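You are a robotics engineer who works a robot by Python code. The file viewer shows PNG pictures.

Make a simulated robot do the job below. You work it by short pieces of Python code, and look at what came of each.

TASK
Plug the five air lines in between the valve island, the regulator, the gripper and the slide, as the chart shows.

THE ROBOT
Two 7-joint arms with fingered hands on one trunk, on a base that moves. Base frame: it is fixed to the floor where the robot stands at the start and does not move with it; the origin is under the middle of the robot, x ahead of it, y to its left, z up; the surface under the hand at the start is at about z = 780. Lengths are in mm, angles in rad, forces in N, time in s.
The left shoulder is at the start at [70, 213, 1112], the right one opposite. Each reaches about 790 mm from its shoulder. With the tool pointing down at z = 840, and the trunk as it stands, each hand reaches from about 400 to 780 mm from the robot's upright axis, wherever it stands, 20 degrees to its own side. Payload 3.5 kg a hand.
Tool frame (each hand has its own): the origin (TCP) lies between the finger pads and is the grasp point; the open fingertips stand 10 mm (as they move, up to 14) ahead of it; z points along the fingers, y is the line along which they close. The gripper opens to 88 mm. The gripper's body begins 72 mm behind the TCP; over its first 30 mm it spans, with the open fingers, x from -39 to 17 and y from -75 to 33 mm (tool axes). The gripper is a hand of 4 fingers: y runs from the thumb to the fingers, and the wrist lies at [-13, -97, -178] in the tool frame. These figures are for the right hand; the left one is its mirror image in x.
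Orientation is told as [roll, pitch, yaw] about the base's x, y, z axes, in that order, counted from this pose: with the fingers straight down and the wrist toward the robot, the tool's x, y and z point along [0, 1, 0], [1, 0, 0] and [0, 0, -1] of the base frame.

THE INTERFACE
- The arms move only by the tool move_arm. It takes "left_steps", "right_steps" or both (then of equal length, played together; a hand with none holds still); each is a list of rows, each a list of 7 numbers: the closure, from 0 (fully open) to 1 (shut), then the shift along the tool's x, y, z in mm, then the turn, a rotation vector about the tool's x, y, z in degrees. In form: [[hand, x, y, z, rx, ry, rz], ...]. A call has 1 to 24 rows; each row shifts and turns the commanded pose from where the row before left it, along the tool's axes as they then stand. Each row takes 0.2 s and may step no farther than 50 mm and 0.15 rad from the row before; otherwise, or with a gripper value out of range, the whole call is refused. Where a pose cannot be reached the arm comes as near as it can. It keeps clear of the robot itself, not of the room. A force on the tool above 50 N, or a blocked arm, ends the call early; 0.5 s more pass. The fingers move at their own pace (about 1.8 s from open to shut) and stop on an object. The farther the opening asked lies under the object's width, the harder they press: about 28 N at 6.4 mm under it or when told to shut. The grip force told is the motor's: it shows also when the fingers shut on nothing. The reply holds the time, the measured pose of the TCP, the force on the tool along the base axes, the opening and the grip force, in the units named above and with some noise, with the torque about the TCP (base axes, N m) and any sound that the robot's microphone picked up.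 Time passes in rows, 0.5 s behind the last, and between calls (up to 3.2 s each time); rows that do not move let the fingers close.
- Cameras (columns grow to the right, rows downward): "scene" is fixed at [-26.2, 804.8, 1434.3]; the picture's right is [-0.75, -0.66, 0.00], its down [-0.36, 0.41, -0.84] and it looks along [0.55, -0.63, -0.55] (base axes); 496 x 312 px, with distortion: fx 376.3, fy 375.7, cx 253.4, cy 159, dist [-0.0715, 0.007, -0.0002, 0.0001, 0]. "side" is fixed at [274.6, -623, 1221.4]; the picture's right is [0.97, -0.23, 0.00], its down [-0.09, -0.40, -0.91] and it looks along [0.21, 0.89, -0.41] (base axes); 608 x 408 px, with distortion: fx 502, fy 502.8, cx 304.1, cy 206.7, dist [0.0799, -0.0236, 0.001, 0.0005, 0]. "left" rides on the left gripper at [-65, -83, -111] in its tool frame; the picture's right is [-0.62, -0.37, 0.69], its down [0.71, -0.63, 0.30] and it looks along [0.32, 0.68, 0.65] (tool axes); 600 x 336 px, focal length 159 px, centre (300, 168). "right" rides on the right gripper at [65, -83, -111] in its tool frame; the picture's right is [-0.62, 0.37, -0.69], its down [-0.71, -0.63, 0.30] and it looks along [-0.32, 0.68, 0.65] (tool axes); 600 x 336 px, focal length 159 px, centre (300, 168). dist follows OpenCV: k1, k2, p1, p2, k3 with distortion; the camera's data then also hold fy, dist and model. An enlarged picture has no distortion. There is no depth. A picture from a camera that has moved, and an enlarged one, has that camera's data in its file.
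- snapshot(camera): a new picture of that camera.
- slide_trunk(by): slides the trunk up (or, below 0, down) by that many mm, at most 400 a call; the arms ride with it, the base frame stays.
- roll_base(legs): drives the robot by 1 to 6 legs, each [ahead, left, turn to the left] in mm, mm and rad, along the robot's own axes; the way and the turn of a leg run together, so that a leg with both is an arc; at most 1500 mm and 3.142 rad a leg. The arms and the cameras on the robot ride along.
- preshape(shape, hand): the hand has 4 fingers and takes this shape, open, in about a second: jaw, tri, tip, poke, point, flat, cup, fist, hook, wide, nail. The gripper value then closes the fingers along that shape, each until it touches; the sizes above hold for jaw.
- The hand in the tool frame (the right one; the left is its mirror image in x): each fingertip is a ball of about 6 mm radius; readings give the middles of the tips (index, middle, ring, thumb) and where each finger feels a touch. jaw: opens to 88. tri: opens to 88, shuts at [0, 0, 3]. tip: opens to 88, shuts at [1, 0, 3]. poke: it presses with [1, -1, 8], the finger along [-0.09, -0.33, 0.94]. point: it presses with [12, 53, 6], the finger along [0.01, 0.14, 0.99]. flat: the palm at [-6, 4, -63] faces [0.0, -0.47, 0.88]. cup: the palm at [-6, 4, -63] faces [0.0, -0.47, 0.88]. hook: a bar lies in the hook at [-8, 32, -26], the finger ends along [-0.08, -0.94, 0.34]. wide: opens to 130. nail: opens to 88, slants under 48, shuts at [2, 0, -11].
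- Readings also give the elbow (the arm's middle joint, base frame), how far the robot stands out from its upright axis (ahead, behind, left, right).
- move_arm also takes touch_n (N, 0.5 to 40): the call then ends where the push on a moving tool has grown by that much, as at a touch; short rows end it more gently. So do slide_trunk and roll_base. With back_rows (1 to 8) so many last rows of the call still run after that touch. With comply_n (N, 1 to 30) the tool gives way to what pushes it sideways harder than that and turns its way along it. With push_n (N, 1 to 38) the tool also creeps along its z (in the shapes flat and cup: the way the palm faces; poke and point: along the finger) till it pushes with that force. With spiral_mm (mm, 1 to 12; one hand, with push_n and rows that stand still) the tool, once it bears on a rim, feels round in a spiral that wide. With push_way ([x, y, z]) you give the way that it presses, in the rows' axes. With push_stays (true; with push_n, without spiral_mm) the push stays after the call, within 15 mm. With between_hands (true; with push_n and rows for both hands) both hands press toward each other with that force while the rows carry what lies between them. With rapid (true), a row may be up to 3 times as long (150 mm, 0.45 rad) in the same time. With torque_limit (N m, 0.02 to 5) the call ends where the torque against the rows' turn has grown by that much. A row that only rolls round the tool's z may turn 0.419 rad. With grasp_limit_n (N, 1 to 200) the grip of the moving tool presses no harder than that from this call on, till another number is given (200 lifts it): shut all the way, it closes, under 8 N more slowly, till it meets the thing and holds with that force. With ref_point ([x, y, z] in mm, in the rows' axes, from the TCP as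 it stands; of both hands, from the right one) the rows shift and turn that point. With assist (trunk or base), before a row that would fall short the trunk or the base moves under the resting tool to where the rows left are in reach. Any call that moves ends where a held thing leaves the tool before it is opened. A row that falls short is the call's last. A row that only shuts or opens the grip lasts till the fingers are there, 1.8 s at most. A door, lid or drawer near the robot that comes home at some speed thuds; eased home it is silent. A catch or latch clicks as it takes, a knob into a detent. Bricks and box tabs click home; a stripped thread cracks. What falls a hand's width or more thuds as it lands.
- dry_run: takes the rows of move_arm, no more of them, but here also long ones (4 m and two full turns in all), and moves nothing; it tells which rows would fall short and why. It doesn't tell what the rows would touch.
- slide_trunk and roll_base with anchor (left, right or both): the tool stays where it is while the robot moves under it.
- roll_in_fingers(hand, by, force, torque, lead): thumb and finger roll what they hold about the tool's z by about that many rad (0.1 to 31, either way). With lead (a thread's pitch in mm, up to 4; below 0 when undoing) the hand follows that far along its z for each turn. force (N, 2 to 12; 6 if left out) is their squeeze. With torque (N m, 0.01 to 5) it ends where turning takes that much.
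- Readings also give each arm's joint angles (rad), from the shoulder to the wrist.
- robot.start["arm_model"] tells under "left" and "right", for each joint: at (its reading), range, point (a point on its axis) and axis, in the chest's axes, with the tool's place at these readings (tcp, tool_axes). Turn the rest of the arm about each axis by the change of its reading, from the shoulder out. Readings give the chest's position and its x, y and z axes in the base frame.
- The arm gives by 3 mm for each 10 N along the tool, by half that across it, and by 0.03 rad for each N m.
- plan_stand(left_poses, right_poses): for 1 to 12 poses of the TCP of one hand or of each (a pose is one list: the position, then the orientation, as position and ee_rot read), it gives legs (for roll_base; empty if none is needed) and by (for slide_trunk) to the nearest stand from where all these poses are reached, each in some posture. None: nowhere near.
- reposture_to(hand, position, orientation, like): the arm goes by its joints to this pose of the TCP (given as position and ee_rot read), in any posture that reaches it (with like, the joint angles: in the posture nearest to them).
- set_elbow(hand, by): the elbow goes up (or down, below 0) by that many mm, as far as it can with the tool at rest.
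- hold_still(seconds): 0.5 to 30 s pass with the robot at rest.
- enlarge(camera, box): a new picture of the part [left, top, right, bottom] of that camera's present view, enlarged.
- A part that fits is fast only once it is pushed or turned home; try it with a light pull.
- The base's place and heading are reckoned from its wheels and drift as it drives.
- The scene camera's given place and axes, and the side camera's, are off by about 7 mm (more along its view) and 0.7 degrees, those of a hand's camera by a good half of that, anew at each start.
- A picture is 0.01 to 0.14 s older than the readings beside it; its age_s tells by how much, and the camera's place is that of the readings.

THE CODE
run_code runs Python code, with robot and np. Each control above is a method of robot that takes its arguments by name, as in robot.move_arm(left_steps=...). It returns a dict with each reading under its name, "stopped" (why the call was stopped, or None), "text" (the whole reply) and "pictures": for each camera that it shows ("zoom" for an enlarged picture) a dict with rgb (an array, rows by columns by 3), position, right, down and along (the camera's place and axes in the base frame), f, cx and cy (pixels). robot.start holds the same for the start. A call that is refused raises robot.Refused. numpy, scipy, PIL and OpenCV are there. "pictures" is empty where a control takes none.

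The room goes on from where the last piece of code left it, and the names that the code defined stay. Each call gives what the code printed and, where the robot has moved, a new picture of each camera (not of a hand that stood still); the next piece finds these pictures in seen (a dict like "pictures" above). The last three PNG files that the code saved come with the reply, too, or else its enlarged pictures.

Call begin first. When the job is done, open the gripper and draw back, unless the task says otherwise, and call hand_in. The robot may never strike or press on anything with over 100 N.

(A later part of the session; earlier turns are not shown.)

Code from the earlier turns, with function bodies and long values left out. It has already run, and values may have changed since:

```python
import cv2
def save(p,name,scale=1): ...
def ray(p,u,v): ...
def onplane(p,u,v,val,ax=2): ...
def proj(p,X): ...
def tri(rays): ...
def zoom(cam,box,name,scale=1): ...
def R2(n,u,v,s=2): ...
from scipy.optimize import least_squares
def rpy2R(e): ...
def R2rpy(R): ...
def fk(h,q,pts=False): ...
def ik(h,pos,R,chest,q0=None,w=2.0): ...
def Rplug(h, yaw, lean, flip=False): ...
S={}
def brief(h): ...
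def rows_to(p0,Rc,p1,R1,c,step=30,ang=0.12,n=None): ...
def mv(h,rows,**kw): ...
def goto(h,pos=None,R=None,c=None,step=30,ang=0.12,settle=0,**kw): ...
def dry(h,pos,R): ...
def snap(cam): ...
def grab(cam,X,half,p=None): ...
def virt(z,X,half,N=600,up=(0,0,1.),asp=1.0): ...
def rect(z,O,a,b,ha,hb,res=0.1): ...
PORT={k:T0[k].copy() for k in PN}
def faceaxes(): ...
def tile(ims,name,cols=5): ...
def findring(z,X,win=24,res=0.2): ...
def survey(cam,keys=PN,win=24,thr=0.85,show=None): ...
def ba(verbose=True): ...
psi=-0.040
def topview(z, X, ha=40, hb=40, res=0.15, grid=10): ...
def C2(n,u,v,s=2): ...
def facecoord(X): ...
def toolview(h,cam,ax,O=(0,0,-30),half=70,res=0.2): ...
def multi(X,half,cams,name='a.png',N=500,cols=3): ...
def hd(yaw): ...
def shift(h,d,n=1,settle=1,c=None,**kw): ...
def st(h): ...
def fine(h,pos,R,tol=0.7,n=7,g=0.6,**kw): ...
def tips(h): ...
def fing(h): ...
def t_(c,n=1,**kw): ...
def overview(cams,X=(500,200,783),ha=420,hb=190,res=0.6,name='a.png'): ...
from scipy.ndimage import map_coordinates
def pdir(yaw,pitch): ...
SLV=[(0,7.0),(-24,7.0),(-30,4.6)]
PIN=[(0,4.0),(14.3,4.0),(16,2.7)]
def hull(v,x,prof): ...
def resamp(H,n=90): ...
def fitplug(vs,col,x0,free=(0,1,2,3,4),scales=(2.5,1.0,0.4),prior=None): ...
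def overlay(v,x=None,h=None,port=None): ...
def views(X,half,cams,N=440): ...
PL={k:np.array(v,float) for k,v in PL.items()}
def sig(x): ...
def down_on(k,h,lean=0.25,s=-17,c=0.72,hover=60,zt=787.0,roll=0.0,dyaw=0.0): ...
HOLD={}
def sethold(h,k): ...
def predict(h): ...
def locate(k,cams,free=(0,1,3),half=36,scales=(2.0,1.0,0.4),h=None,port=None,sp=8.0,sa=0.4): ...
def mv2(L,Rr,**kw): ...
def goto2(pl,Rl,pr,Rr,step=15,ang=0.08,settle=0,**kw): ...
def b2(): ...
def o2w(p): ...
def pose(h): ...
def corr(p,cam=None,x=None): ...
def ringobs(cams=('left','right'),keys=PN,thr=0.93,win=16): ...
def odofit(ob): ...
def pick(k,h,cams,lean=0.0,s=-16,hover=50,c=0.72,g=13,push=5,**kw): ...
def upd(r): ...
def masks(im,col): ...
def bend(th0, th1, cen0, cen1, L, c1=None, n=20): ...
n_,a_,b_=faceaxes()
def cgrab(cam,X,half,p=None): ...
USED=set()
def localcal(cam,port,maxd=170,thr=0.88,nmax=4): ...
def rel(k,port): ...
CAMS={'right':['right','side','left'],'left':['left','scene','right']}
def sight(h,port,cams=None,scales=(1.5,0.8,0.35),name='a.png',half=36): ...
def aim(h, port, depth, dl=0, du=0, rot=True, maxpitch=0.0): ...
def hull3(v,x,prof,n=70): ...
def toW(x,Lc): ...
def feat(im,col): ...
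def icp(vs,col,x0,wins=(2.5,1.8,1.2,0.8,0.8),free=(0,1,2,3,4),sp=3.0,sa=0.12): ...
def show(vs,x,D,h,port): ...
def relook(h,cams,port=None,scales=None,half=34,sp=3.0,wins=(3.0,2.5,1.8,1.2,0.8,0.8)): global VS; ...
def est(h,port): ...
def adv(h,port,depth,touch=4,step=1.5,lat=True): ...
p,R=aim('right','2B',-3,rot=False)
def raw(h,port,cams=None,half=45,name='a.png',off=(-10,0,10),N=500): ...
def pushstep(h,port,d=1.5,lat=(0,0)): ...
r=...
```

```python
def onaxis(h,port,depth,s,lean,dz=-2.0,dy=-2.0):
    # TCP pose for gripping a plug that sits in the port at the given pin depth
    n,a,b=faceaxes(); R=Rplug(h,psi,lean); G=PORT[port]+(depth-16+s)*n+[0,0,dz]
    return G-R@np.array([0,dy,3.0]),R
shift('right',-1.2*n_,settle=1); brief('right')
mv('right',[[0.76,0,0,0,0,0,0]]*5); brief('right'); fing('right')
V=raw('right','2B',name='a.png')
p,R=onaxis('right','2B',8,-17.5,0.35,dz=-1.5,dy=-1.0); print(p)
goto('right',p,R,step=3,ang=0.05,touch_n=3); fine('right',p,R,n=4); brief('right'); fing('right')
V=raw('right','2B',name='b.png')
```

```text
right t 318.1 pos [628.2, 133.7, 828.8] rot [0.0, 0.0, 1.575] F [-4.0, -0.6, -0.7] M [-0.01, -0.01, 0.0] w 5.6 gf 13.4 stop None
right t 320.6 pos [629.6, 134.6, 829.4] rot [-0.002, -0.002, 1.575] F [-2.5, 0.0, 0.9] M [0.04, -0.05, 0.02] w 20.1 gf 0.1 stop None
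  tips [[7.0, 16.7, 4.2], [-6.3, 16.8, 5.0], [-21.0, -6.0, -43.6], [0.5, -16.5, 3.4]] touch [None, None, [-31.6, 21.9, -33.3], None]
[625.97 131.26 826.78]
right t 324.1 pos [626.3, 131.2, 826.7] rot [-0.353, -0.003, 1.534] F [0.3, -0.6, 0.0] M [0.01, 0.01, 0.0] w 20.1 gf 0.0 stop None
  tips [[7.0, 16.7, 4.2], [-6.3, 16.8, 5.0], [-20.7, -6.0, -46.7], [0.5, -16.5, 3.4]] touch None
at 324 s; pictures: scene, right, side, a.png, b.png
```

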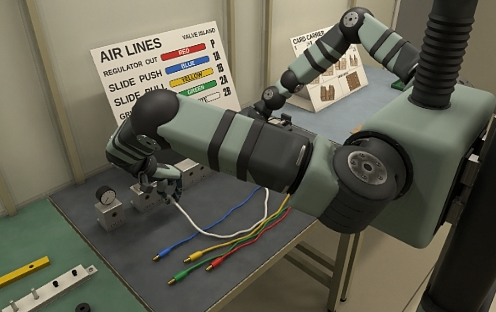

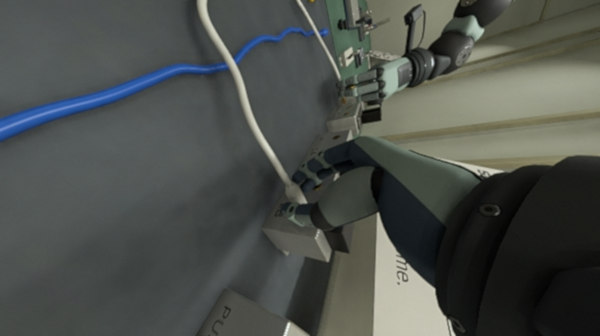

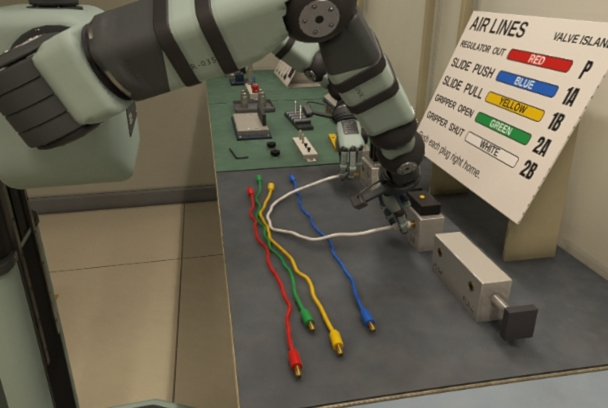

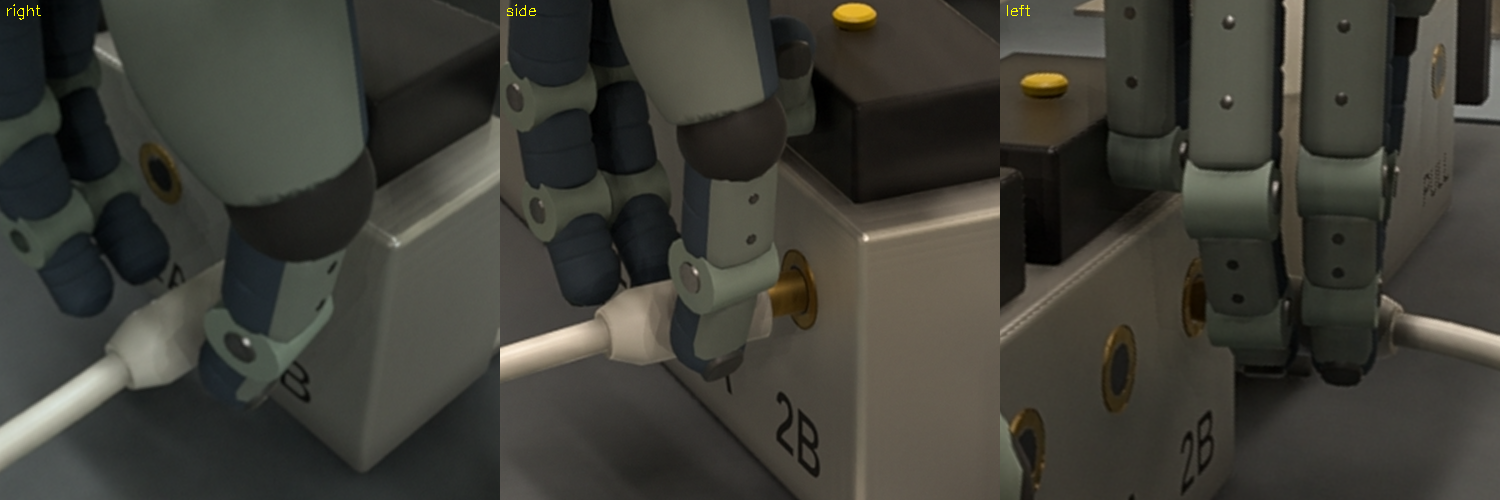

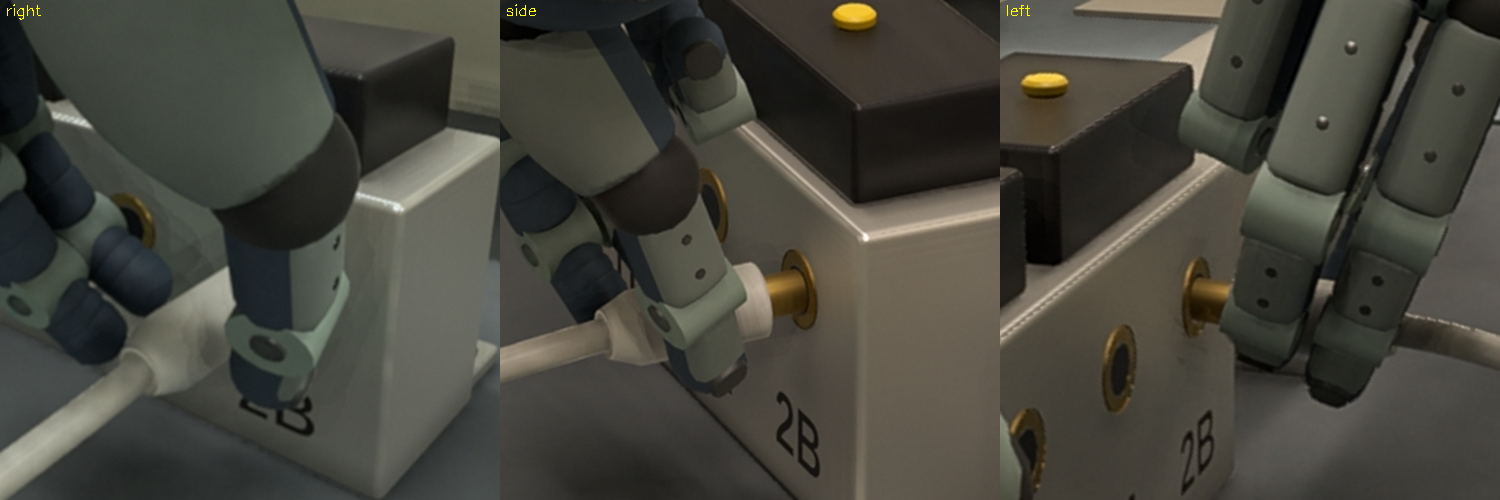

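```python
mv('right',[[1,0,0,0,0,0,0]]*6,grasp_limit_n=8); brief('right'); fing('right')
mv('right',[[1,0,0,0,0,0,0]]*4,grasp_limit_n=15); brief('right'); fing('right')
PL['wR']=np.r_[PORT['2B']-8*n_,psi,0]; sethold('right','wR')
for i in range(8):
    r,e=pushstep('right','2B')
    if r['stopped'] or S['right_mean force'][0]<-13 or (S.get('right_touch') and S['right_touch'][2]): break
V=raw('right','2B')
```

```text
right t 326.3 pos [626.4, 131.3, 826.7] rot [-0.353, -0.001, 1.534] F [0.4, -0.6, 0.3] M [-0.02, -0.01, 0.04] w 5.6 gf 7.6 stop None
  tips [[7.8, 9.0, 3.8], [-6.6, 9.6, 4.7], [-21.2, -5.7, -54.1], [0.1, -11.2, 2.9]] touch [[6.7, 4.6, 3.5], [-6.6, 4.4, 4.9], None, [0.1, -7.8, 2.5]]
right t 327.2 pos [626.1, 131.6, 826.7] rot [-0.353, -0.003, 1.536] F [-1.1, 0.7, -0.4] M [-0.01, -0.03, 0.04] w 5.2 gf 15.3 stop None
  tips [[7.7, 7.7, 4.2], [-7.7, 8.8, 3.4], [-21.8, -3.2, -55.1], [0.0, -11.7, 3.3]] touch [[6.8, 5.4, 3.5], [-8.2, 4.8, 4.6], None, [0.3, -8.6, 2.2]]
F [-2.59, 1.2, 0.28] M [-0.04, -0.01, -0.02] pos [626.5, 131.8, 827.2] gf 14.5 w 5.2
  tips [[6.7, 9.0, 3.8], [-7.7, 8.8, 3.4], [-21.8, -3.2, -55.1], [0.0, -11.7, 3.3]] touch [[6.6, 5.2, 3.3], [-7.8, 5.4, 5.0], None, [1.2, -8.4, 2.9]]
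  wR tip vs 2B: depth 8.4 left 0.2 up 0.4  yaw 0.000 pitch -0.002
F [-4.86, 0.6, 0.55] M [-0.01, 0.0, 0.0] pos [628.2, 131.6, 826.1] gf 15.3 w 5.2
  tips [[6.7, 9.0, 3.8], [-8.4, 9.3, 4.5], [-21.8, -3.2, -55.1], [0.8, -11.1, 3.2]] touch [[7.4, 4.6, 2.6], [-7.0, 5.0, 5.4], None, [0.9, -8.0, 3.5]]
  wR tip vs 2B: depth 10.1 left 0.1 up -0.7  yaw 0.000 pitch -0.002
F [-6.67, 0.61, 2.64] M [-0.03, 0.01, 0.03] pos [629.9, 131.4, 828.0] gf 14.7 w 4.4
  tips [[6.7, 9.0, 3.8], [-6.7, 9.4, 3.8], [-21.8, -3.2, -55.1], [0.8, -11.1, 3.2]] touch [[7.5, 5.4, 3.0], [-6.5, 4.6, 3.8], None, [1.7, -8.2, 3.0]]
  wR tip vs 2B: depth 11.8 left -0.0 up 1.2  yaw 0.000 pitch -0.002
F [-6.35, 0.67, 2.33] M [-0.01, -0.02, 0.03] pos [629.9, 131.4, 828.0] gf 14.9 w 4.5
  tips [[6.7, 9.0, 3.8], [-6.7, 9.4, 3.8], [-21.8, -3.2, -55.1], [0.8, -11.1, 3.2]] touch [[7.4, 4.1, 2.8], [-7.2, 4.8, 3.6], None, [1.3, -7.7, 2.4]]
  wR tip vs 2B: depth 11.8 left -0.0 up 1.2  yaw 0.000 pitch -0.002
F [-8.91, -0.17, 2.81] M [-0.02, 0.0, 0.01] pos [630.1, 131.6, 827.7] gf 15.1 w 4.8
  tips [[6.7, 9.0, 3.8], [-6.7, 9.4, 3.8], [-21.8, -3.2, -55.1], [0.7, -11.8, 3.5]] touch [[7.2, 5.0, 3.1], [-7.2, 4.5, 4.0], None, [1.6, -7.8, 3.6]]
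  wR tip vs 2B: depth 12.0 left 0.2 up 0.8  yaw 0.001 pitch -0.005
F [-11.73, -0.71, 3.02] M [-0.01, 0.01, 0.03] pos [629.8, 131.8, 826.2] gf 15.2 w 4.9
  tips [[6.7, 9.0, 3.8], [-6.7, 9.4, 3.8], [-21.8, -3.2, -55.1], [0.0, -10.8, 2.7]] touch [[6.6, 4.8, 3.2], [-6.5, 4.9, 4.7], None, [1.0, -7.4, 2.8]]
  wR tip vs 2B: depth 11.7 left 0.4 up -0.7  yaw 0.003 pitch -0.007
F [-12.31, -0.66, 3.27] M [-0.02, 0.0, 0.01] pos [629.9, 131.8, 826.1] gf 14.8 w 4.9
  tips [[6.7, 9.0, 3.8], [-6.5, 8.7, 2.6], [-21.8, -3.2, -55.1], [0.0, -10.8, 2.7]] touch [[7.0, 4.8, 2.6], [-7.2, 5.6, 3.6], None, [0.7, -7.5, 2.6]]
  wR tip vs 2B: depth 11.8 left 0.3 up -0.9  yaw 0.000 pitch -0.009
F [-14.61, -0.66, 3.6] M [-0.06, 0.07, -0.04] pos [630.9, 132.0, 826.6] gf 14.8 w 4.7
  tips [[6.7, 9.0, 3.8], [-5.6, 9.4, 3.2], [-21.8, -3.2, -55.1], [0.0, -10.8, 2.7]] touch [[7.0, 5.4, 2.0], [-5.8, 5.3, 3.8], None, [0.8, -7.7, 3.0]]
  wR tip vs 2B: depth 12.8 left 0.6 up -0.5  yaw 0.000 pitch -0.011
at 335 s; pictures: scene, right, side, a.png
```

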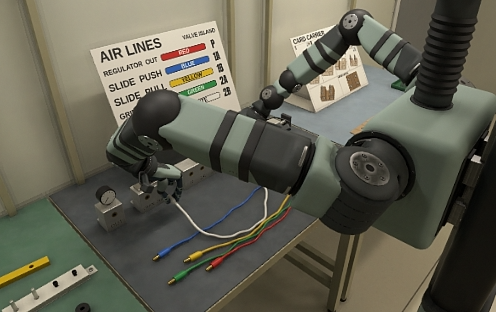

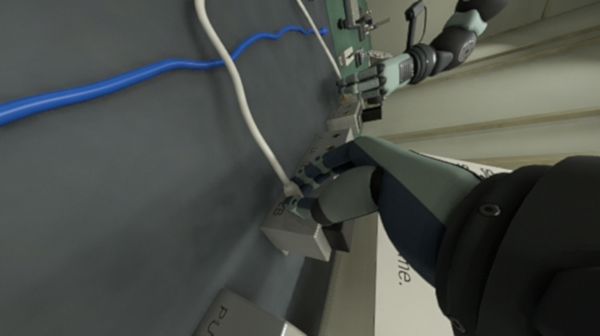

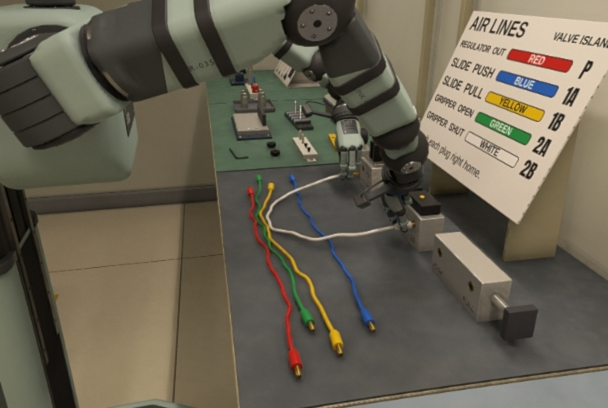

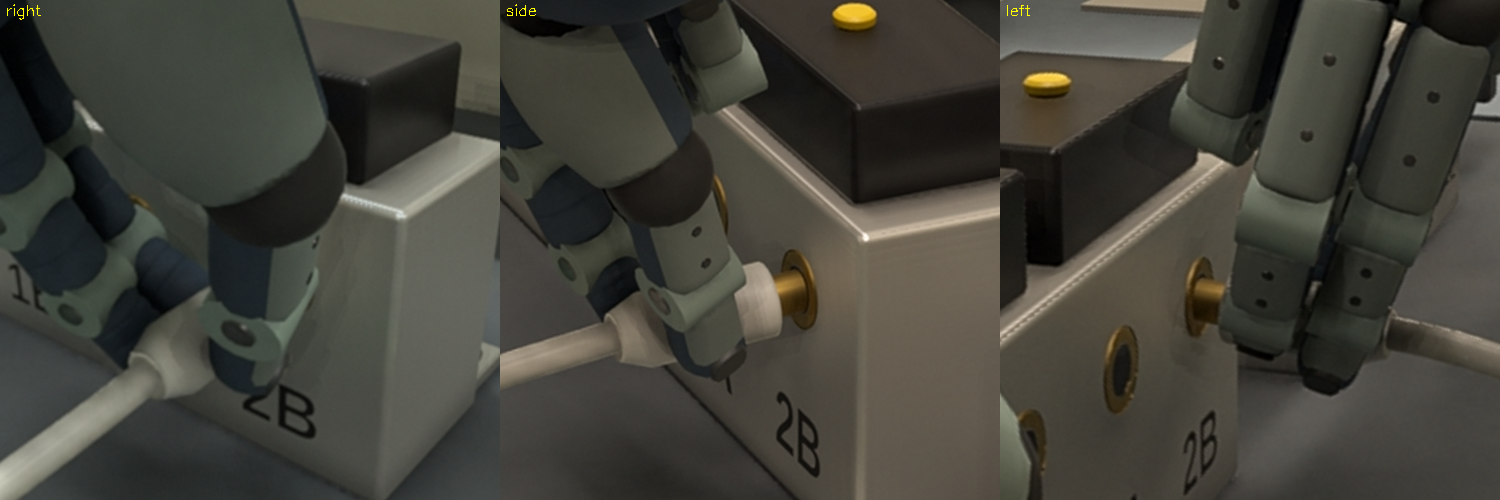

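```python
PL['wR']=np.r_[PORT['2B']-6*n_,psi,0]; sethold('right','wR')
e=sight('right','2B',name='b.png'); brief('right')
```

```text
loc right [-0.2   0.36  0.75] [('P', 0.93, [-0.2, 0.4, 0.7])]
  loc side [ 0. -0.  0.] [('PUSH', 0.91, [0.0, -0.0, 0.0])]
  loc left [0. 0. 0.] []
wR [646.7  131.16 823.86] [-0.03  0.06] rms 0.15 [36, 0, 37, 12, 2, 10] moved [ 0.25  1.72 -1.61]  in hand [-13.99  -0.3    7.89] [-0.96  0.01  0.28]
  wR tip vs 2B: depth 10.2 left 1.9 up -0.7  yaw 0.010 pitch 0.058
right t 334.8 pos [630.9, 132.0, 826.6] rot [-0.342, -0.001, 1.536] F [-14.7, -1.1, 3.6] M [-0.06, 0.07, -0.04] w 4.7 gf 14.8 stop None
at 335 s; pictures: b.png
```

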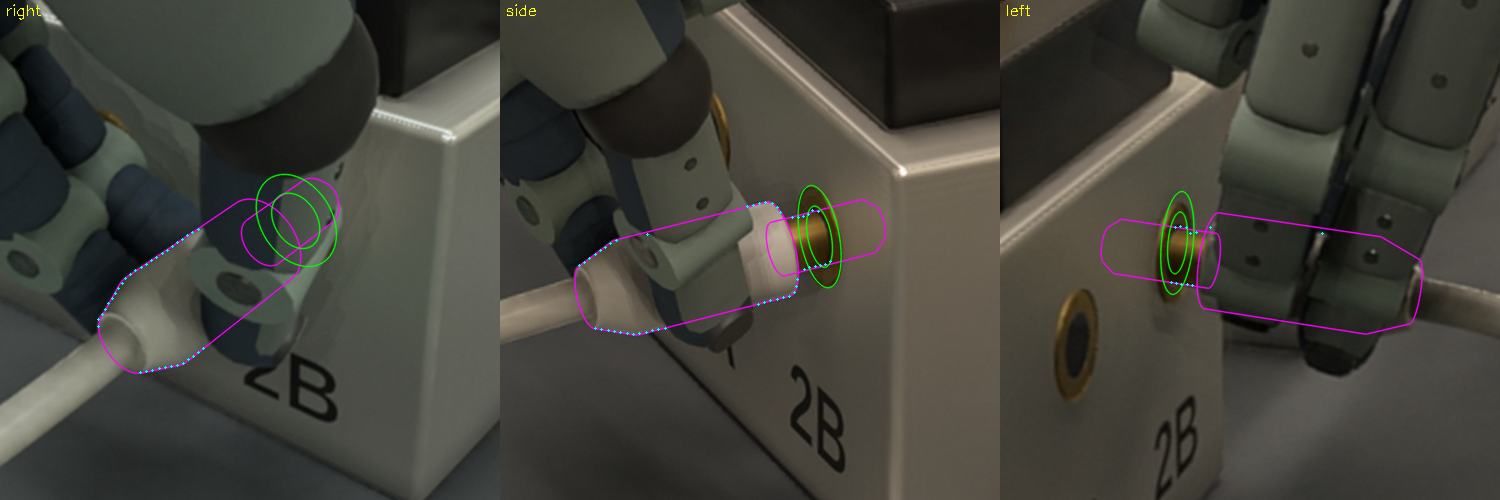

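```python
def Fm(h):
    n,a,b=faceaxes(); F=np.array(S[h+'_mean force']); return -F@n,-F@a,F[2]
def home(h,port,fmax=18,steps=10,adv=1.2,gain=0.3):
    n,a,b=faceaxes()
    if h+'_mean force' not in S: upd(robot.hold_still(seconds=0.5))
    for i in range(steps):
        fa,fl,fu=Fm(h); side=np.hypot(fl,fu)
        d=0 if (side>2 and fa>8) else (adv if fa<fmax else 0)
        if fa>=fmax and side<=2: break
        lat=np.clip(np.array([fl,fu])*gain,-1.2,1.2)*(side>0.8)
        r=shift(h,d*n-lat[0]*a+[0,0,lat[1]],n=1,settle=3); predict(h); x=PL[HOLD[h][0]]; t=x[:3]+16*pdir(x[3],x[4])-PORT[port]
        tc=S.get(h+'_touch')
        print('d %.1f lat'%d,lat,'-> F push/left/up',np.round(Fm(h),1),'pos',S[h+'_position'],'depth %.1f'%(t@n),'gf',S[h+'_grasp_force'],'w',S[h+'_grip_width'],'ring',tc[2] if tc else None)
        if r['stopped']: break
upd(robot.hold_still(seconds=0.5))
home('right','2B',fmax=17,steps=8)
V=raw('right','2B')
```

```text
d 0.0 lat [-0.41  1.12] -> F push/left/up [13.7 -0.7  2.6] pos [630.9, 132.2, 826.3] depth 10.2 gf 14.8 w 4.9 ring None
d 0.0 lat [-0.22  0.79] -> F push/left/up [10.8 -0.6  1.1] pos [632.7, 131.1, 828.1] depth 12.0 gf 15.0 w 4.9 ring None
d 1.2 lat [-0.17  0.34] -> F push/left/up [12.  -0.   0.6] pos [633.2, 131.1, 827.9] depth 12.5 gf 15.0 w 4.9 ring None
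  >> heard: snap
d 1.2 lat [-0.  0.] -> F push/left/up [10.5 -0.   0.4] pos [637.8, 131.4, 829.5] depth 17.1 gf 15.4 w 4.8 ring None
d 1.2 lat [-0.  0.] -> F push/left/up [11.4 -0.4  0.9] pos [636.6, 129.6, 829.1] depth 16.0 gf 14.7 w 4.8 ring None
d 1.2 lat [-0.11  0.28] -> F push/left/up [11.5 -0.8  0.8] pos [636.9, 129.5, 829.5] depth 16.3 gf 14.7 w 4.9 ring None
d 1.2 lat [-0.25  0.24] -> F push/left/up [14.1 -0.5  0. ] pos [637.3, 130.6, 829.9] depth 16.6 gf 15.3 w 4.9 ring None
d 1.2 lat [-0.  0.] -> F push/left/up [14.8 -0.8  1.6] pos [637.6, 130.8, 829.9] depth 16.9 gf 15.2 w 4.8 ring None
at 343 s; pictures: scene, right, side, a.png
```

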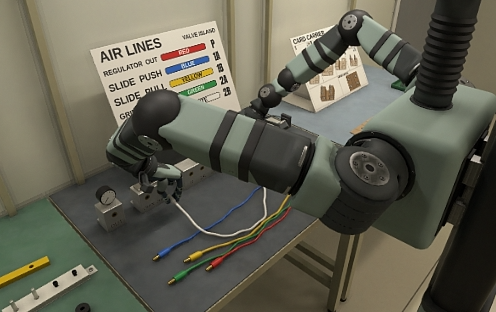

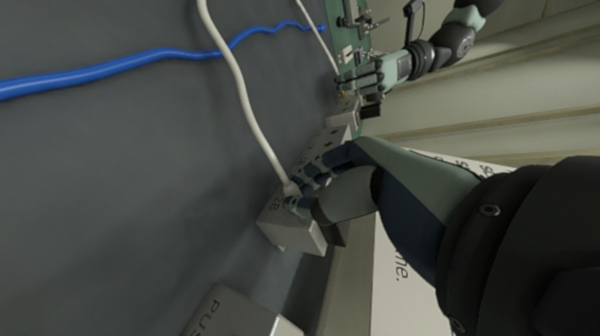

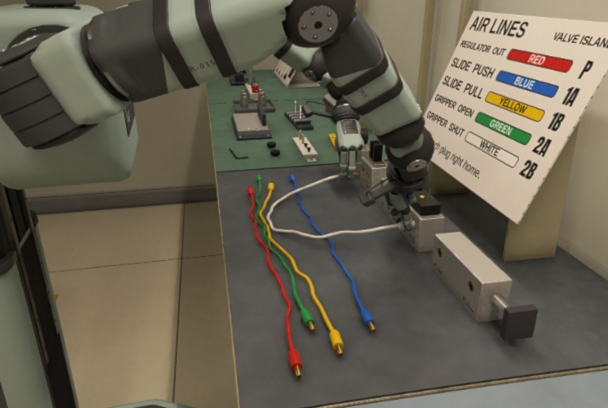

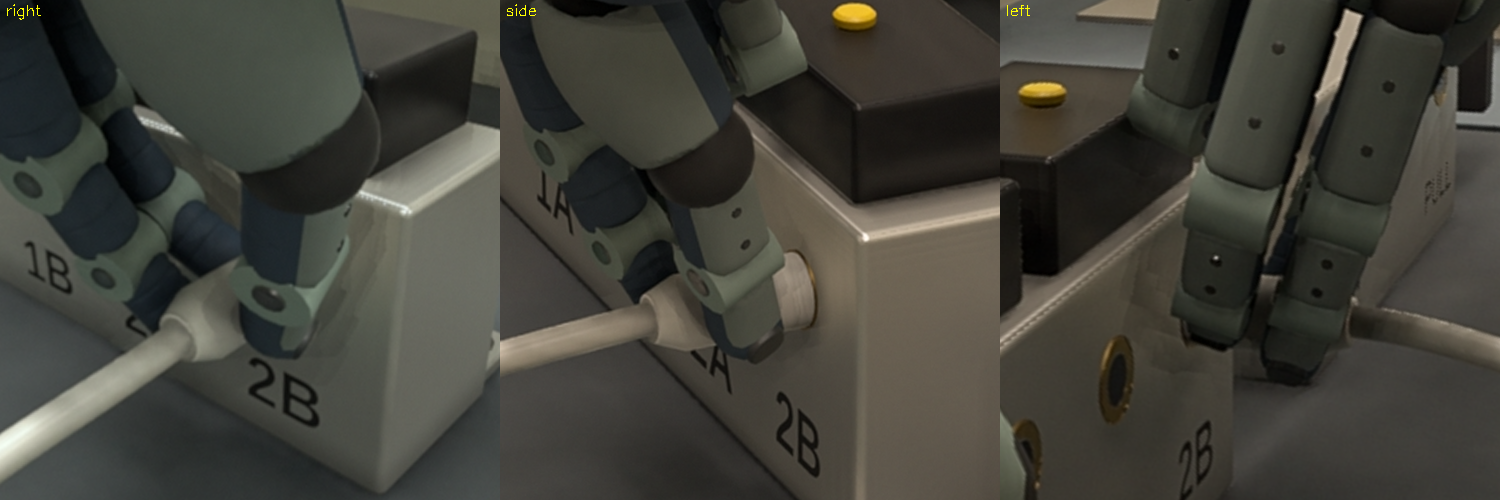

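```python
def toforce(h,target,steps=12,k=0.45,tol=1.2):
    n,a,b=faceaxes()
    for i in range(steps):
        fa,fl,fu=Fm(h)
        if abs(fa-target)<tol: break
        d=np.clip((target-fa)*k,-3,3); lat=np.clip(np.array([fl,fu])*0.25,-1,1)*(np.hypot(fl,fu)>0.8)
        r=shift(h,d*n-lat[0]*a+[0,0,lat[1]],n=1,settle=3)
        if r['stopped']: break
    print('force',np.round(Fm(h),1),'pos',S[h+'_position'])
toforce('right',0); toforce('right',-6); V=raw('right','2B',name='a.png'); toforce('right',6); toforce('right',0)
mv('right',[[0.76,0,0,0,0,0,0]]*5); brief('right'); fing('right'); USED.add('2B')
p,R=pose('right'); goto('right',p-6*n_+[0,0,12],R,step=4,touch_n=4); goto('right',p-25*n_+[0,0,40],R,step=8); brief('right')
V=raw('right','2B',name='b.png')
```

```text
force [ 0.4  1.7 -1.8] pos [635.8, 128.8, 828.9]
force [-5.6  0.9 -0.8] pos [633.3, 129.9, 830.0]
force [ 5.2 -0.8  1.2] pos [636.9, 130.0, 828.3]
force [ 0.6 -0.1 -1.2] pos [635.3, 129.8, 830.8]
right t 357.1 pos [635.3, 130.2, 831.0] rot [-0.353, 0.0, 1.533] F [0.2, 0.1, 1.2] M [-0.01, -0.02, 0.0] w 22.4 gf 0.1 stop None
  tips [[6.7, 17.3, 2.6], [-7.2, 15.9, 3.3], [-21.2, -6.7, -46.8], [0.1, -18.3, 2.6]] touch None
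right t 359.9 pos [610.4, 131.2, 869.6] rot [-0.353, 0.0, 1.533] F [-0.4, 0.3, -0.9] M [0.02, 0.01, 0.01] w 22.4 gf 0.0 stop None
at 360 s; pictures: scene, right, side, a.png, b.png
```

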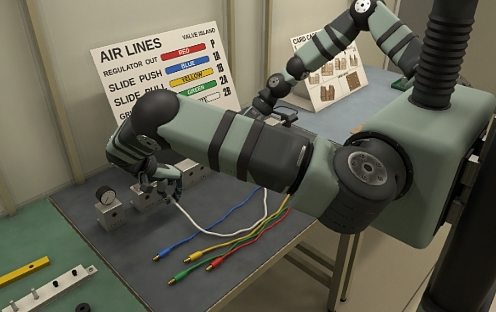

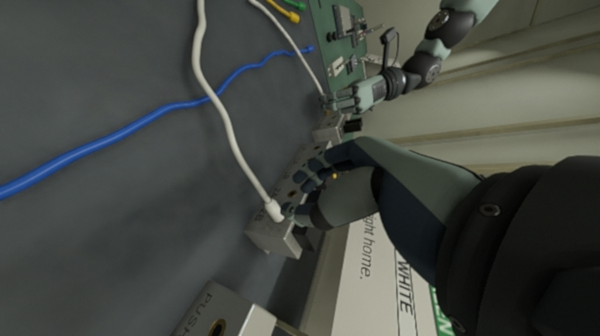

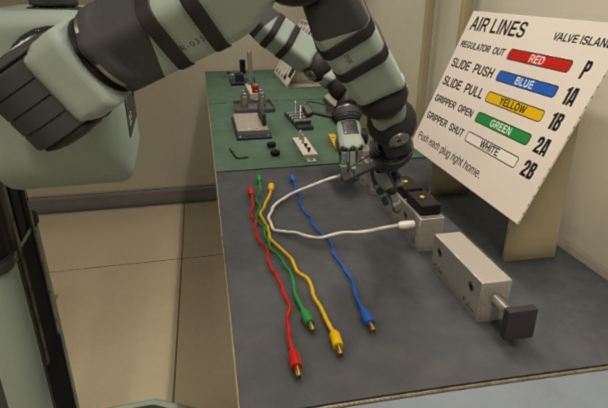

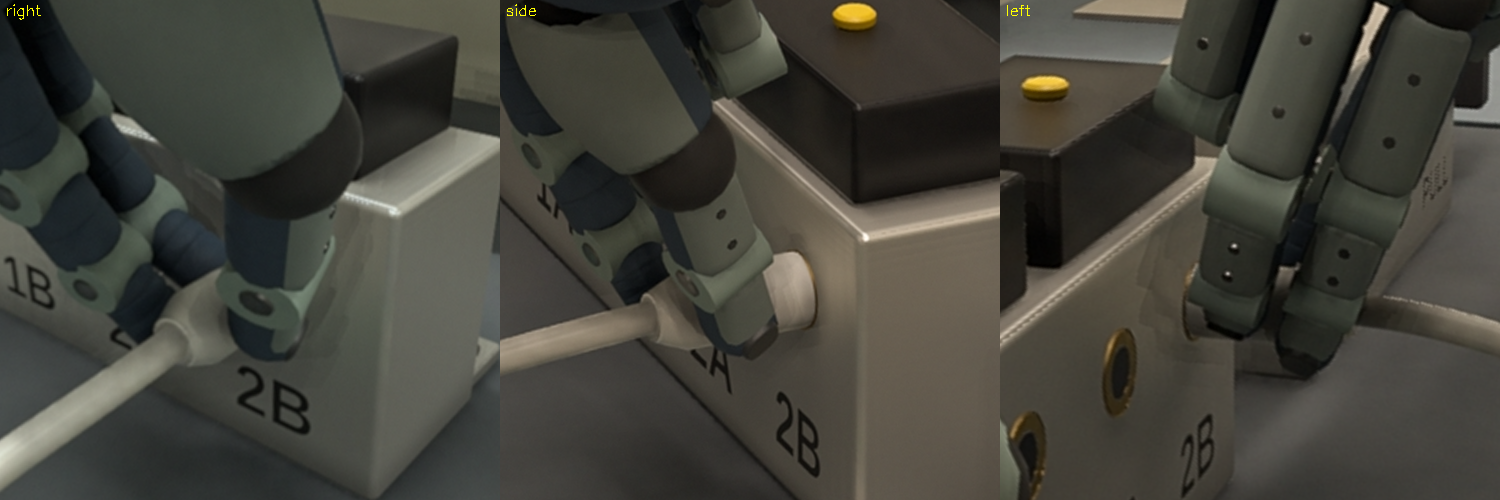

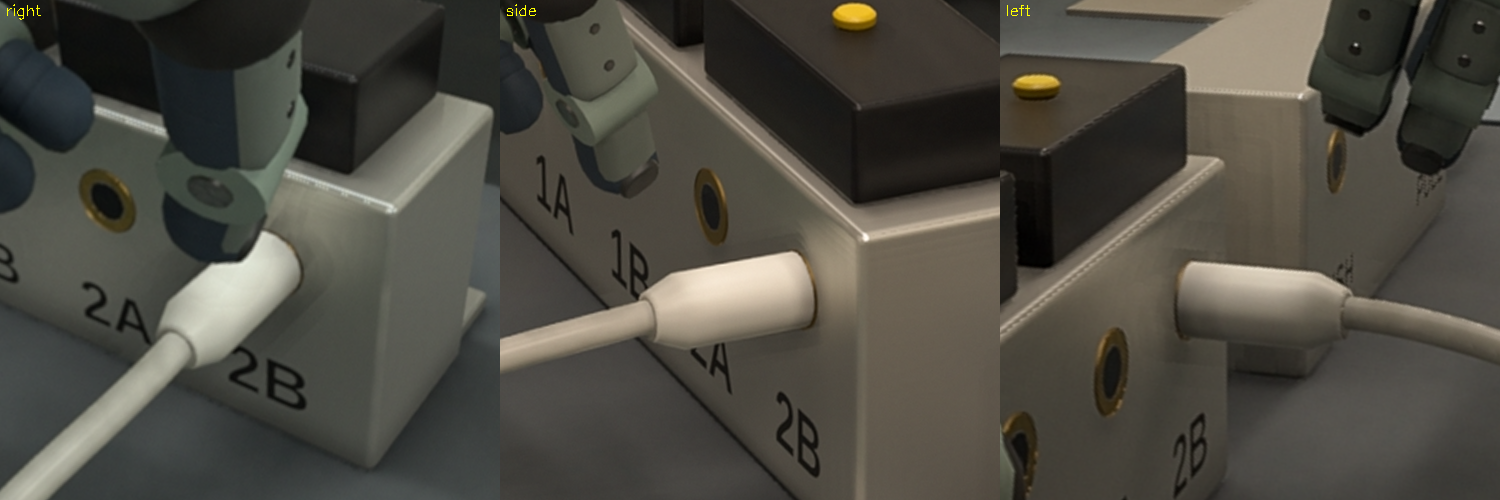

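```python
goto('right',[625,230,930],Rplug('right',0.0,0.0),step=15,settle=2); brief('right'); brief('left')
HOLD['left']=('wL',np.array([15.0,-2.7,2.5]),np.array([0.998,0.0,-0.05]))
e=sight('left','SHUT',name='a.png')
```

```text
right t 362.1 pos [624.4, 230.0, 931.6] rot [0.003, 0.0, 1.574] F [0.0, 0.8, 0.6] M [0.01, 0.02, 0.0] w 22.4 gf 0.0 stop None
left t 362.1 pos [610.5, 397.1, 827.6] rot [0.005, -0.001, -1.655] F [-1.0, 0.6, -0.6] M [-0.01, 0.01, 0.02] w 6.0 gf 12.9 stop None
  loc left [-0.58 -1.16 -0.06] [('OPEN', 0.96, [-0.6, -1.2, -0.1])]
  loc scene [-0.03 -0.1   0.03] [('OPEN', 0.98, [-0.1, -0.2, 0.0]), ('P', 0.96, [-0.0, 0.0, 0.0]), ('OUT', 0.97, [-0.0, 0.0, -0.0]), ('1A', 0.97, [-0.0, 0.0, 0.0])]
  loc right [-0.42 -0.13 -0.26] [('P', 0.9, [-0.4, -0.1, -0.2]), ('1A', 0.92, [-0.4, -0.2, -0.3])]
wL [624.83 398.35 826.59] [-0.11 -0.03] rms 0.21 [38, 1, 30, 3, 7, 33] moved [-0.85 -0.17  1.41]  in hand [14.17 -2.45  1.08] [1.   0.02 0.03]
  wL tip vs SHUT: depth -22.5 left 2.2 up 1.1  yaw -0.068 pitch -0.025
at 362 s; pictures: scene, right, side, a.png
```

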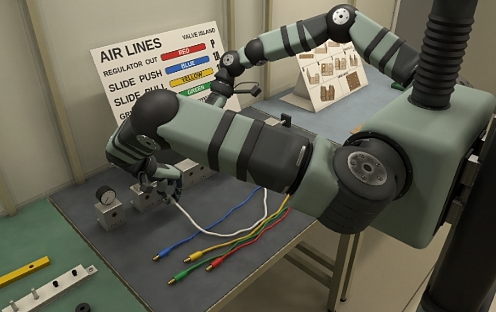

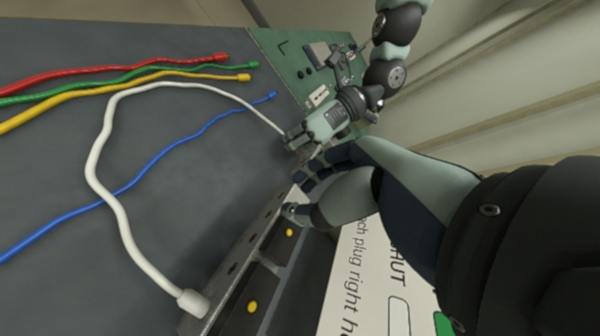

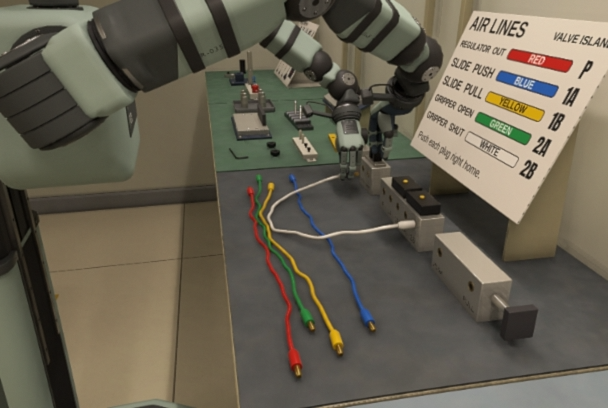

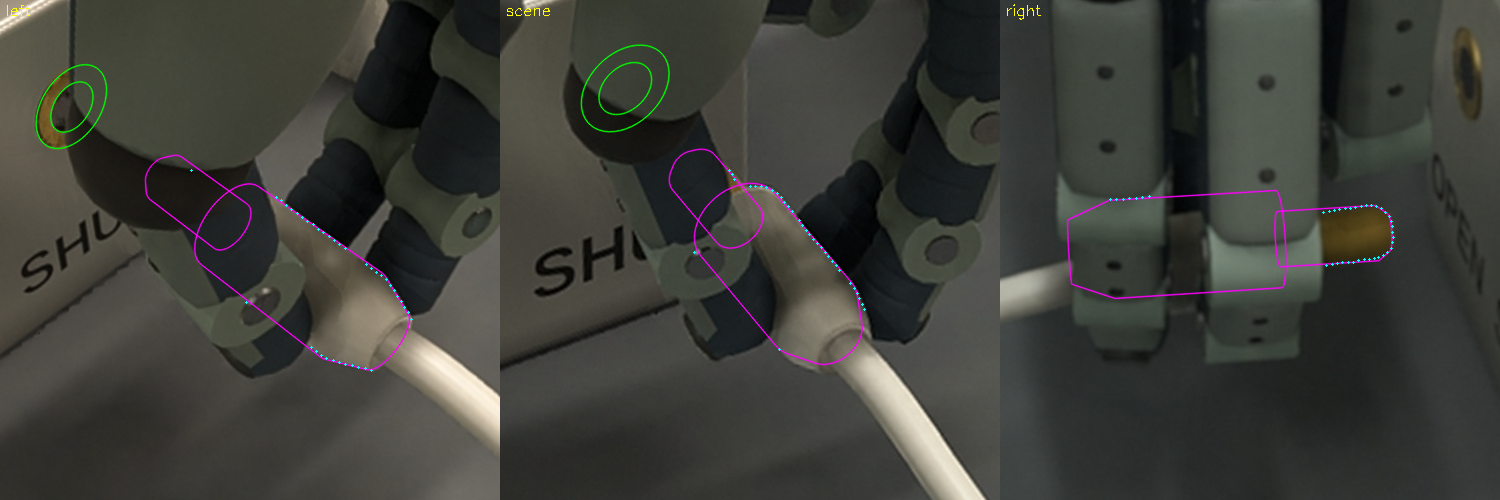

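```python
HOSE=[(-30,3.0),(-38,3.0)]
def icp(vs,col,x0,wins=(2.5,1.8,1.2,0.8,0.8),free=(0,1,2,3,4),sp=3.0,sa=0.12,nosleeve=(),port=None):
    x=np.array(x0,float); free=list(free); fs=[feat(v['rgb'],col) for v in vs]
    gr=[[(cv2.Sobel(m,cv2.CV_32F,1,0)/8,cv2.Sobel(m,cv2.CV_32F,0,1)/8) for m in f] for f in fs]
    for w in wins:
        D=[]
        for iv,v in enumerate(vs):
            k=np.linalg.norm(x[:3]-v['position'])/v['f']
            hs=hull3(v,x,SLV,90); hp=hull3(v,x,PIN,60); hh=hull3(v,x,HOSE,40)
            ax=proj(v,x[:3])-proj(v,x[:3]-10*pdir(x[3],x[4])); ax/=np.linalg.norm(ax)
            for j,(p,nr,Lc,H) in enumerate((hs,hp,hh)):
                if j==0 and v['cam'] in nosleeve: continue
                oth=(hp if j==0 else hs)[3].astype(np.float32); g=gr[iv][1 if j==1 else 0]
                ins=np.array([cv2.pointPolygonTest(oth,(float(a),float(b)),True)>-0.6/k for a,b in p])
                ok=~ins&~((Lc[:,0]<-29.5)&(np.abs(nr@ax)>(0.8 if j==0 else 0.15)))
                if port is not None and j==1: ok&=(toW(x,Lc)-PORT[port])@faceaxes()[0]<-0.5
                t=np.arange(-w,w+1e-6,0.08)/k; Q=p[:,None,:]+t[None,:,None]*nr[:,None,:]-.5
                gx=map_coordinates(g[0],[Q[...,1],Q[...,0]],order=1); gy=map_coordinates(g[1],[Q[...,1],Q[...,0]],order=1)
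                gn=-(gx*nr[:,:1]+gy*nr[:,1:]); gn=gn*(gn>0.9*np.hypot(gx,gy))/k
                i=(gn*np.exp(-(t*k/w)**2*0.7)).argmax(1); s=gn[np.arange(len(p)),i]; ok&=(s>0.14)&(i>0)&(i<len(t)-1)
                D.append((v,Lc[ok],(p+t[i][:,None]*nr)[ok],nr[ok],np.sqrt(np.clip(s[ok]/0.5,0,1))*(0.6 if j==2 else 1),k))
        c0=x0[:3]-15*pdir(x0[3],x0[4])
        def f(y):
            xx=x.copy(); xx[free]=y
            return np.concatenate([((proj(v,toW(xx,Lc))-q)*nr).sum(1)*k*wt/0.25 for v,Lc,q,nr,wt,k in D if len(q)]+[(xx[:3]-15*pdir(xx[3],xx[4])-c0)/sp*2,(xx[3:]-x0[3:])/sa*2])
        s=least_squares(f,x[free],loss='cauchy',f_scale=max(1,w),x_scale=np.array([1,1,1,.05,.05])[free]); x[free]=s.x
    return x,D,np.sqrt(np.mean(s.fun**2))*0.25
def relook(h,cams,port=None,scales=None,half=36,sp=3.0,wins=(3.0,2.5,1.8,1.2,0.8,0.8)):
    global VS
    k=HOLD[h][0]; x0=predict(h).copy(); VS=views(x0[:3]-8*pdir(x0[3],x0[4]),half,cams,N=500)
    ns=(['left'] if h=='right' else ['right','side']) if port else []
    x,D,rms=icp(VS,k[0],x0,wins=wins,sp=sp,nosleeve=ns,port=port); PL[k]=x; sethold(h,k)
    print(k,x[:3],np.round(x[3:],3),'rms %.2f'%rms,[len(d[2]) for d in D],'moved',x[:3]-x0[:3],' in hand',HOLD[h][1],HOLD[h][2]); return show(VS,x,D,h,port)
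HOLD['left']=('wL',np.array([14.3,-2.5,2.0]),np.array([0.998,0.0,-0.03]))
e=sight('left','SHUT',name='a.png')
p,R=aim('left','SHUT',-5); goto('left',p,R,step=4,touch_n=3); fine('left',p,R,tol=0.6); brief('left'); print(p)
e=sight('left','SHUT',name='b.png')
```

```text
loc left [-0.58 -1.16 -0.06] [('OPEN', 0.96, [-0.6, -1.2, -0.1])]
  loc scene [-0.03 -0.1   0.03] [('OPEN', 0.98, [-0.1, -0.2, 0.0]), ('P', 0.96, [-0.0, 0.0, 0.0]), ('OUT', 0.97, [-0.0, 0.0, -0.0]), ('1A', 0.97, [-0.0, 0.0, 0.0])]
  loc right [-0.42 -0.13 -0.26] [('P', 0.9, [-0.4, -0.1, -0.2]), ('1A', 0.92, [-0.4, -0.2, -0.3])]
wL [625.38 397.73 825.56] [-0.04  0.06] rms 0.21 [39, 2, 18, 43, 4, 10, 34, 19] moved [ 0.41 -0.65 -0.11]  in hand [14.77 -1.88  2.11] [ 1.   -0.04 -0.06]
  wL tip vs SHUT: depth -21.9 left 2.6 up 1.5  yaw -0.003 pitch 0.064
left t 366.6 pos [626.9, 392.9, 827.6] rot [0.006, 0.0, -1.655] F [0.1, 0.2, -0.2] M [-0.01, -0.04, -0.04] w 6.2 gf 13.3 stop None
[627.28 393.69 826.08]
  loc left [-0.18  0.09 -0.19] [('OPEN', 0.96, [-0.2, 0.1, -0.2])]
  loc scene [-0.04 -0.11  0.03] [('OPEN', 0.97, [-0.1, -0.2, 0.0]), ('P', 0.96, [-0.0, 0.0, 0.0]), ('OUT', 0.96, [-0.0, 0.0, -0.0])]
  loc right [-0.43 -0.06 -0.24] [('P', 0.91, [-0.4, -0.1, -0.2]), ('1A', 0.92, [-0.4, -0.1, -0.2])]
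wL [642.08 393.76 824.77] [-0.08  0.06] rms 0.20 [41, 0, 18, 43, 8, 10, 27, 19] moved [ 0.3   0.23 -0.81]  in hand [15.04 -2.14  2.92] [ 1.   -0.   -0.05]
  wL tip vs SHUT: depth -5.1 left -1.3 up 0.7  yaw -0.041 pitch 0.060
at 367 s; pictures: scene, left, side, a.png, b.png
```

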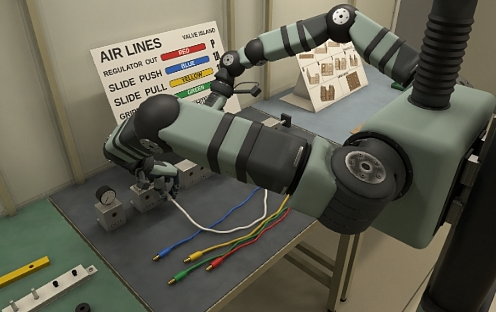

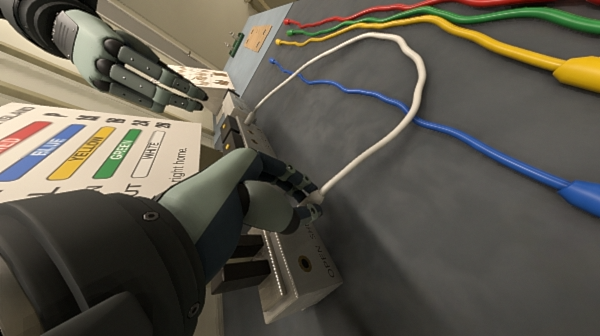

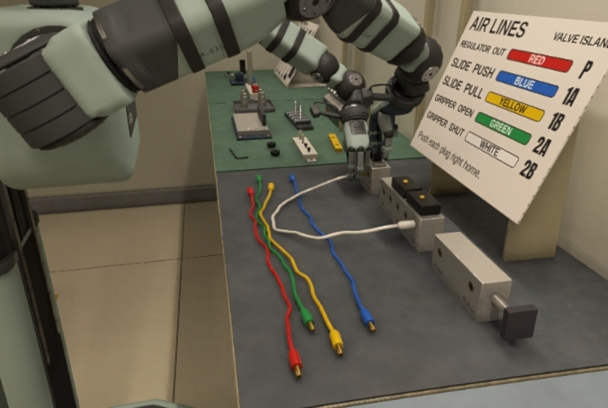

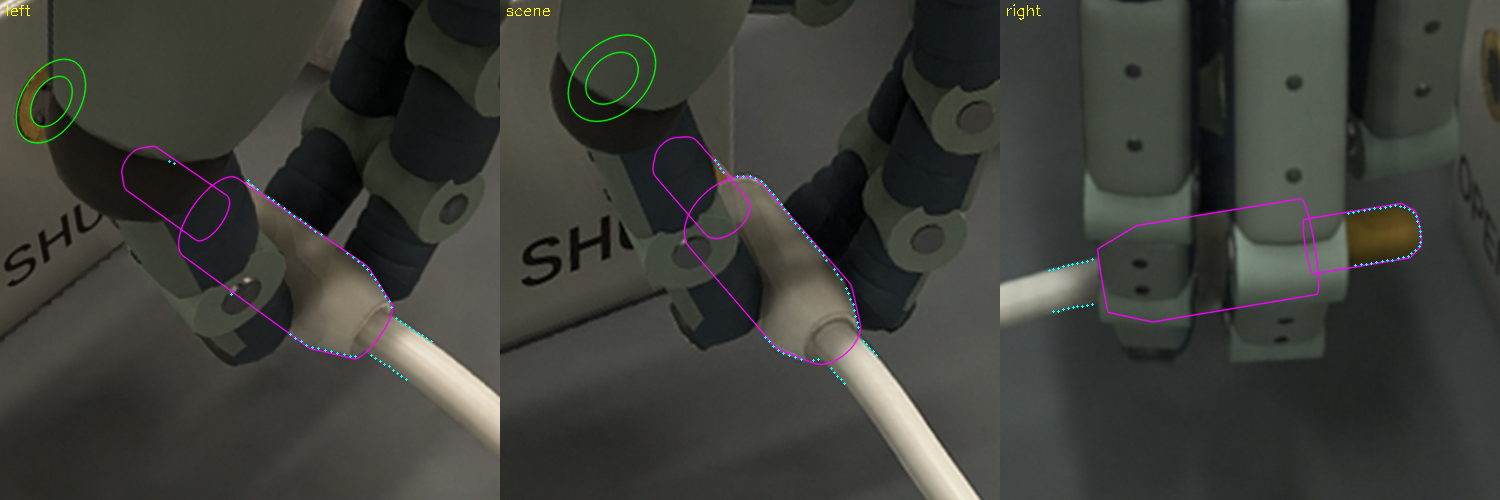

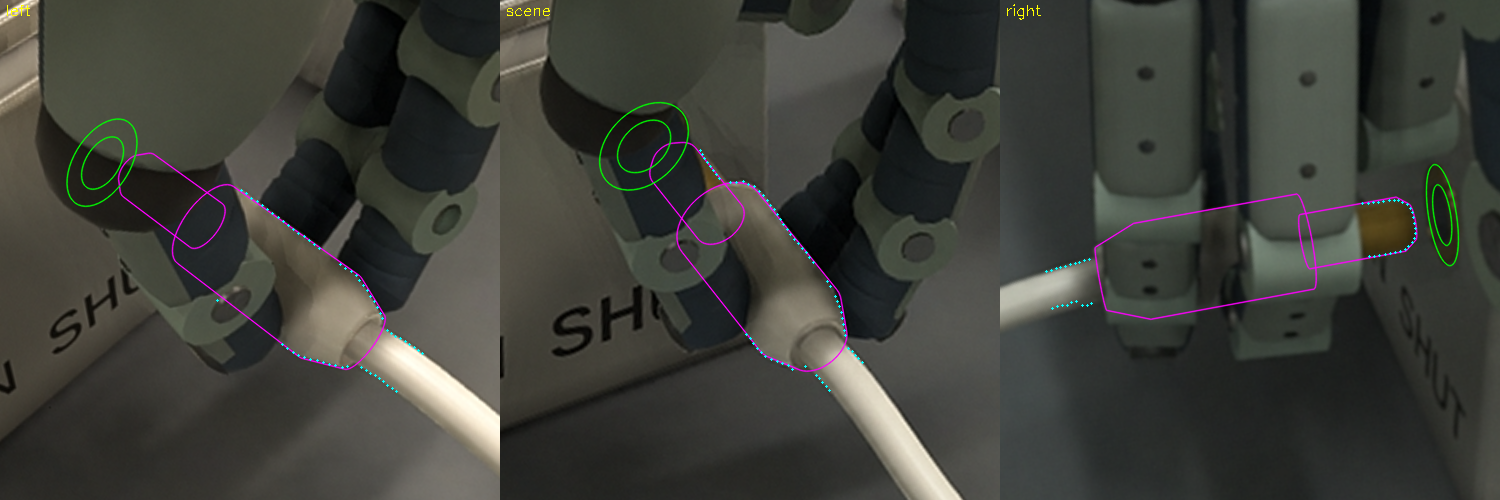

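```python
def depth(h,port):
    predict(h); x=PL[HOLD[h][0]]; return (x[:3]+16*pdir(x[3],x[4])-PORT[port])@faceaxes()[0]
def home(h,port,fmax=18,steps=10,adv=1.2,gain=0.3,dmax=99,stop_snap=True,stop_ring=True):
    n,a,b=faceaxes(); snapped=False
    upd(robot.hold_still(seconds=0.5))
    for i in range(steps):
        fa,fl,fu=Fm(h); side=np.hypot(fl,fu)
        d=0 if (side>2 and fa>7) else (adv if fa<fmax else 0)
        if fa>=fmax and side<=2: break
        if depth(h,port)>=dmax: break
        lat=np.clip(np.array([fl,fu])*gain,-1.2,1.2)*(side>0.8)
        r=shift(h,d*n-lat[0]*a+[0,0,lat[1]],n=1,settle=3); tc=S.get(h+'_touch')
        print('d %.1f lat'%d,lat,'-> F',np.round(Fm(h),1),'pos',S[h+'_position'],'depth %.1f'%depth(h,port),'gf',S[h+'_grasp_force'],'w',S[h+'_grip_width'],'ring',tc[2] if tc else None)
        if 'heard' in r['text']: snapped=True
        if r['stopped'] or (snapped and stop_snap) or (stop_ring and tc and tc[2]): break
    return snapped
def start(h,port,dmax=7.5):
    p,R=aim(h,port,-3,rot=False); fine(h,p,R,tol=0.5); est(h,port)
    adv(h,port,4,touch=4)
    if S['stopped'] and depth(h,port)<2.5: print('on the rim?'); return False
    home(h,port,fmax=9,steps=8,dmax=dmax); return True
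ok=start('left','SHUT')
e=sight('left','SHUT',name='b.png'); V=raw('left','SHUT')
```

```text
wL tip vs SHUT: depth -3.1 left -0.9 up -0.4  yaw -0.041 pitch 0.061
left t 371.5 pos [635.2, 394.6, 828.0] rot [0.007, 0.0, -1.655] F [-0.2, 0.1, -0.3] M [0.0, 0.0, -0.04] w 7.3 gf 13.2 stop None
  wL tip vs SHUT: depth 3.2 left 0.8 up 1.1  yaw -0.041 pitch 0.061
d 1.2 lat [0. 0.] -> F [ 1.1 -0.2 -0.5] pos [635.5, 394.9, 828.5] depth 3.5 gf 12.3 w 7.2 ring None
d 1.2 lat [-0. -0.] -> F [ 2.4 -0.8 -0.6] pos [637.2, 394.5, 827.5] depth 5.2 gf 13.0 w 7.2 ring None
d 1.2 lat [-0.23 -0.19] -> F [ 3.4 -1.1 -0.3] pos [636.6, 394.8, 827.2] depth 4.5 gf 12.7 w 7.1 ring None
d 1.2 lat [-0.32 -0.09] -> F [ 5.2 -0.1  0.3] pos [639.5, 393.6, 826.1] depth 7.5 gf 12.8 w 6.1 ring None
d 1.2 lat [-0.  0.] -> F [ 6.9 -0.4  0.2] pos [639.5, 392.7, 826.2] depth 7.5 gf 12.5 w 6.0 ring None
  loc left [-0.95 -1.51  0.23] [('OPEN', 0.96, [-0.8, -1.6, 0.0]), ('1A', 0.9, [-1.6, -1.2, 1.3])]
  loc scene [-0.04 -0.11  0.03] [('OPEN', 0.97, [-0.1, -0.2, 0.0]), ('P', 0.96, [-0.0, 0.0, 0.0]), ('OUT', 0.96, [-0.0, 0.0, -0.0])]
  loc right [ 0.6  -1.08 -0.26] [('1A', 0.89, [0.6, -1.1, -0.3])]
wL [654.02 394.45 823.64] [-0.09  0.03] rms 0.17 [36, 0, 17, 48, 3, 9, 0, 17] moved [-0.66  0.88  0.3 ]  in hand [14.31 -2.96  2.62] [ 1.    0.01 -0.02]
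  wL tip vs SHUT: depth 6.9 left -0.2 up -1.0  yaw -0.049 pitch 0.026
at 377 s; pictures: scene, left, side, b.png, a.png
```

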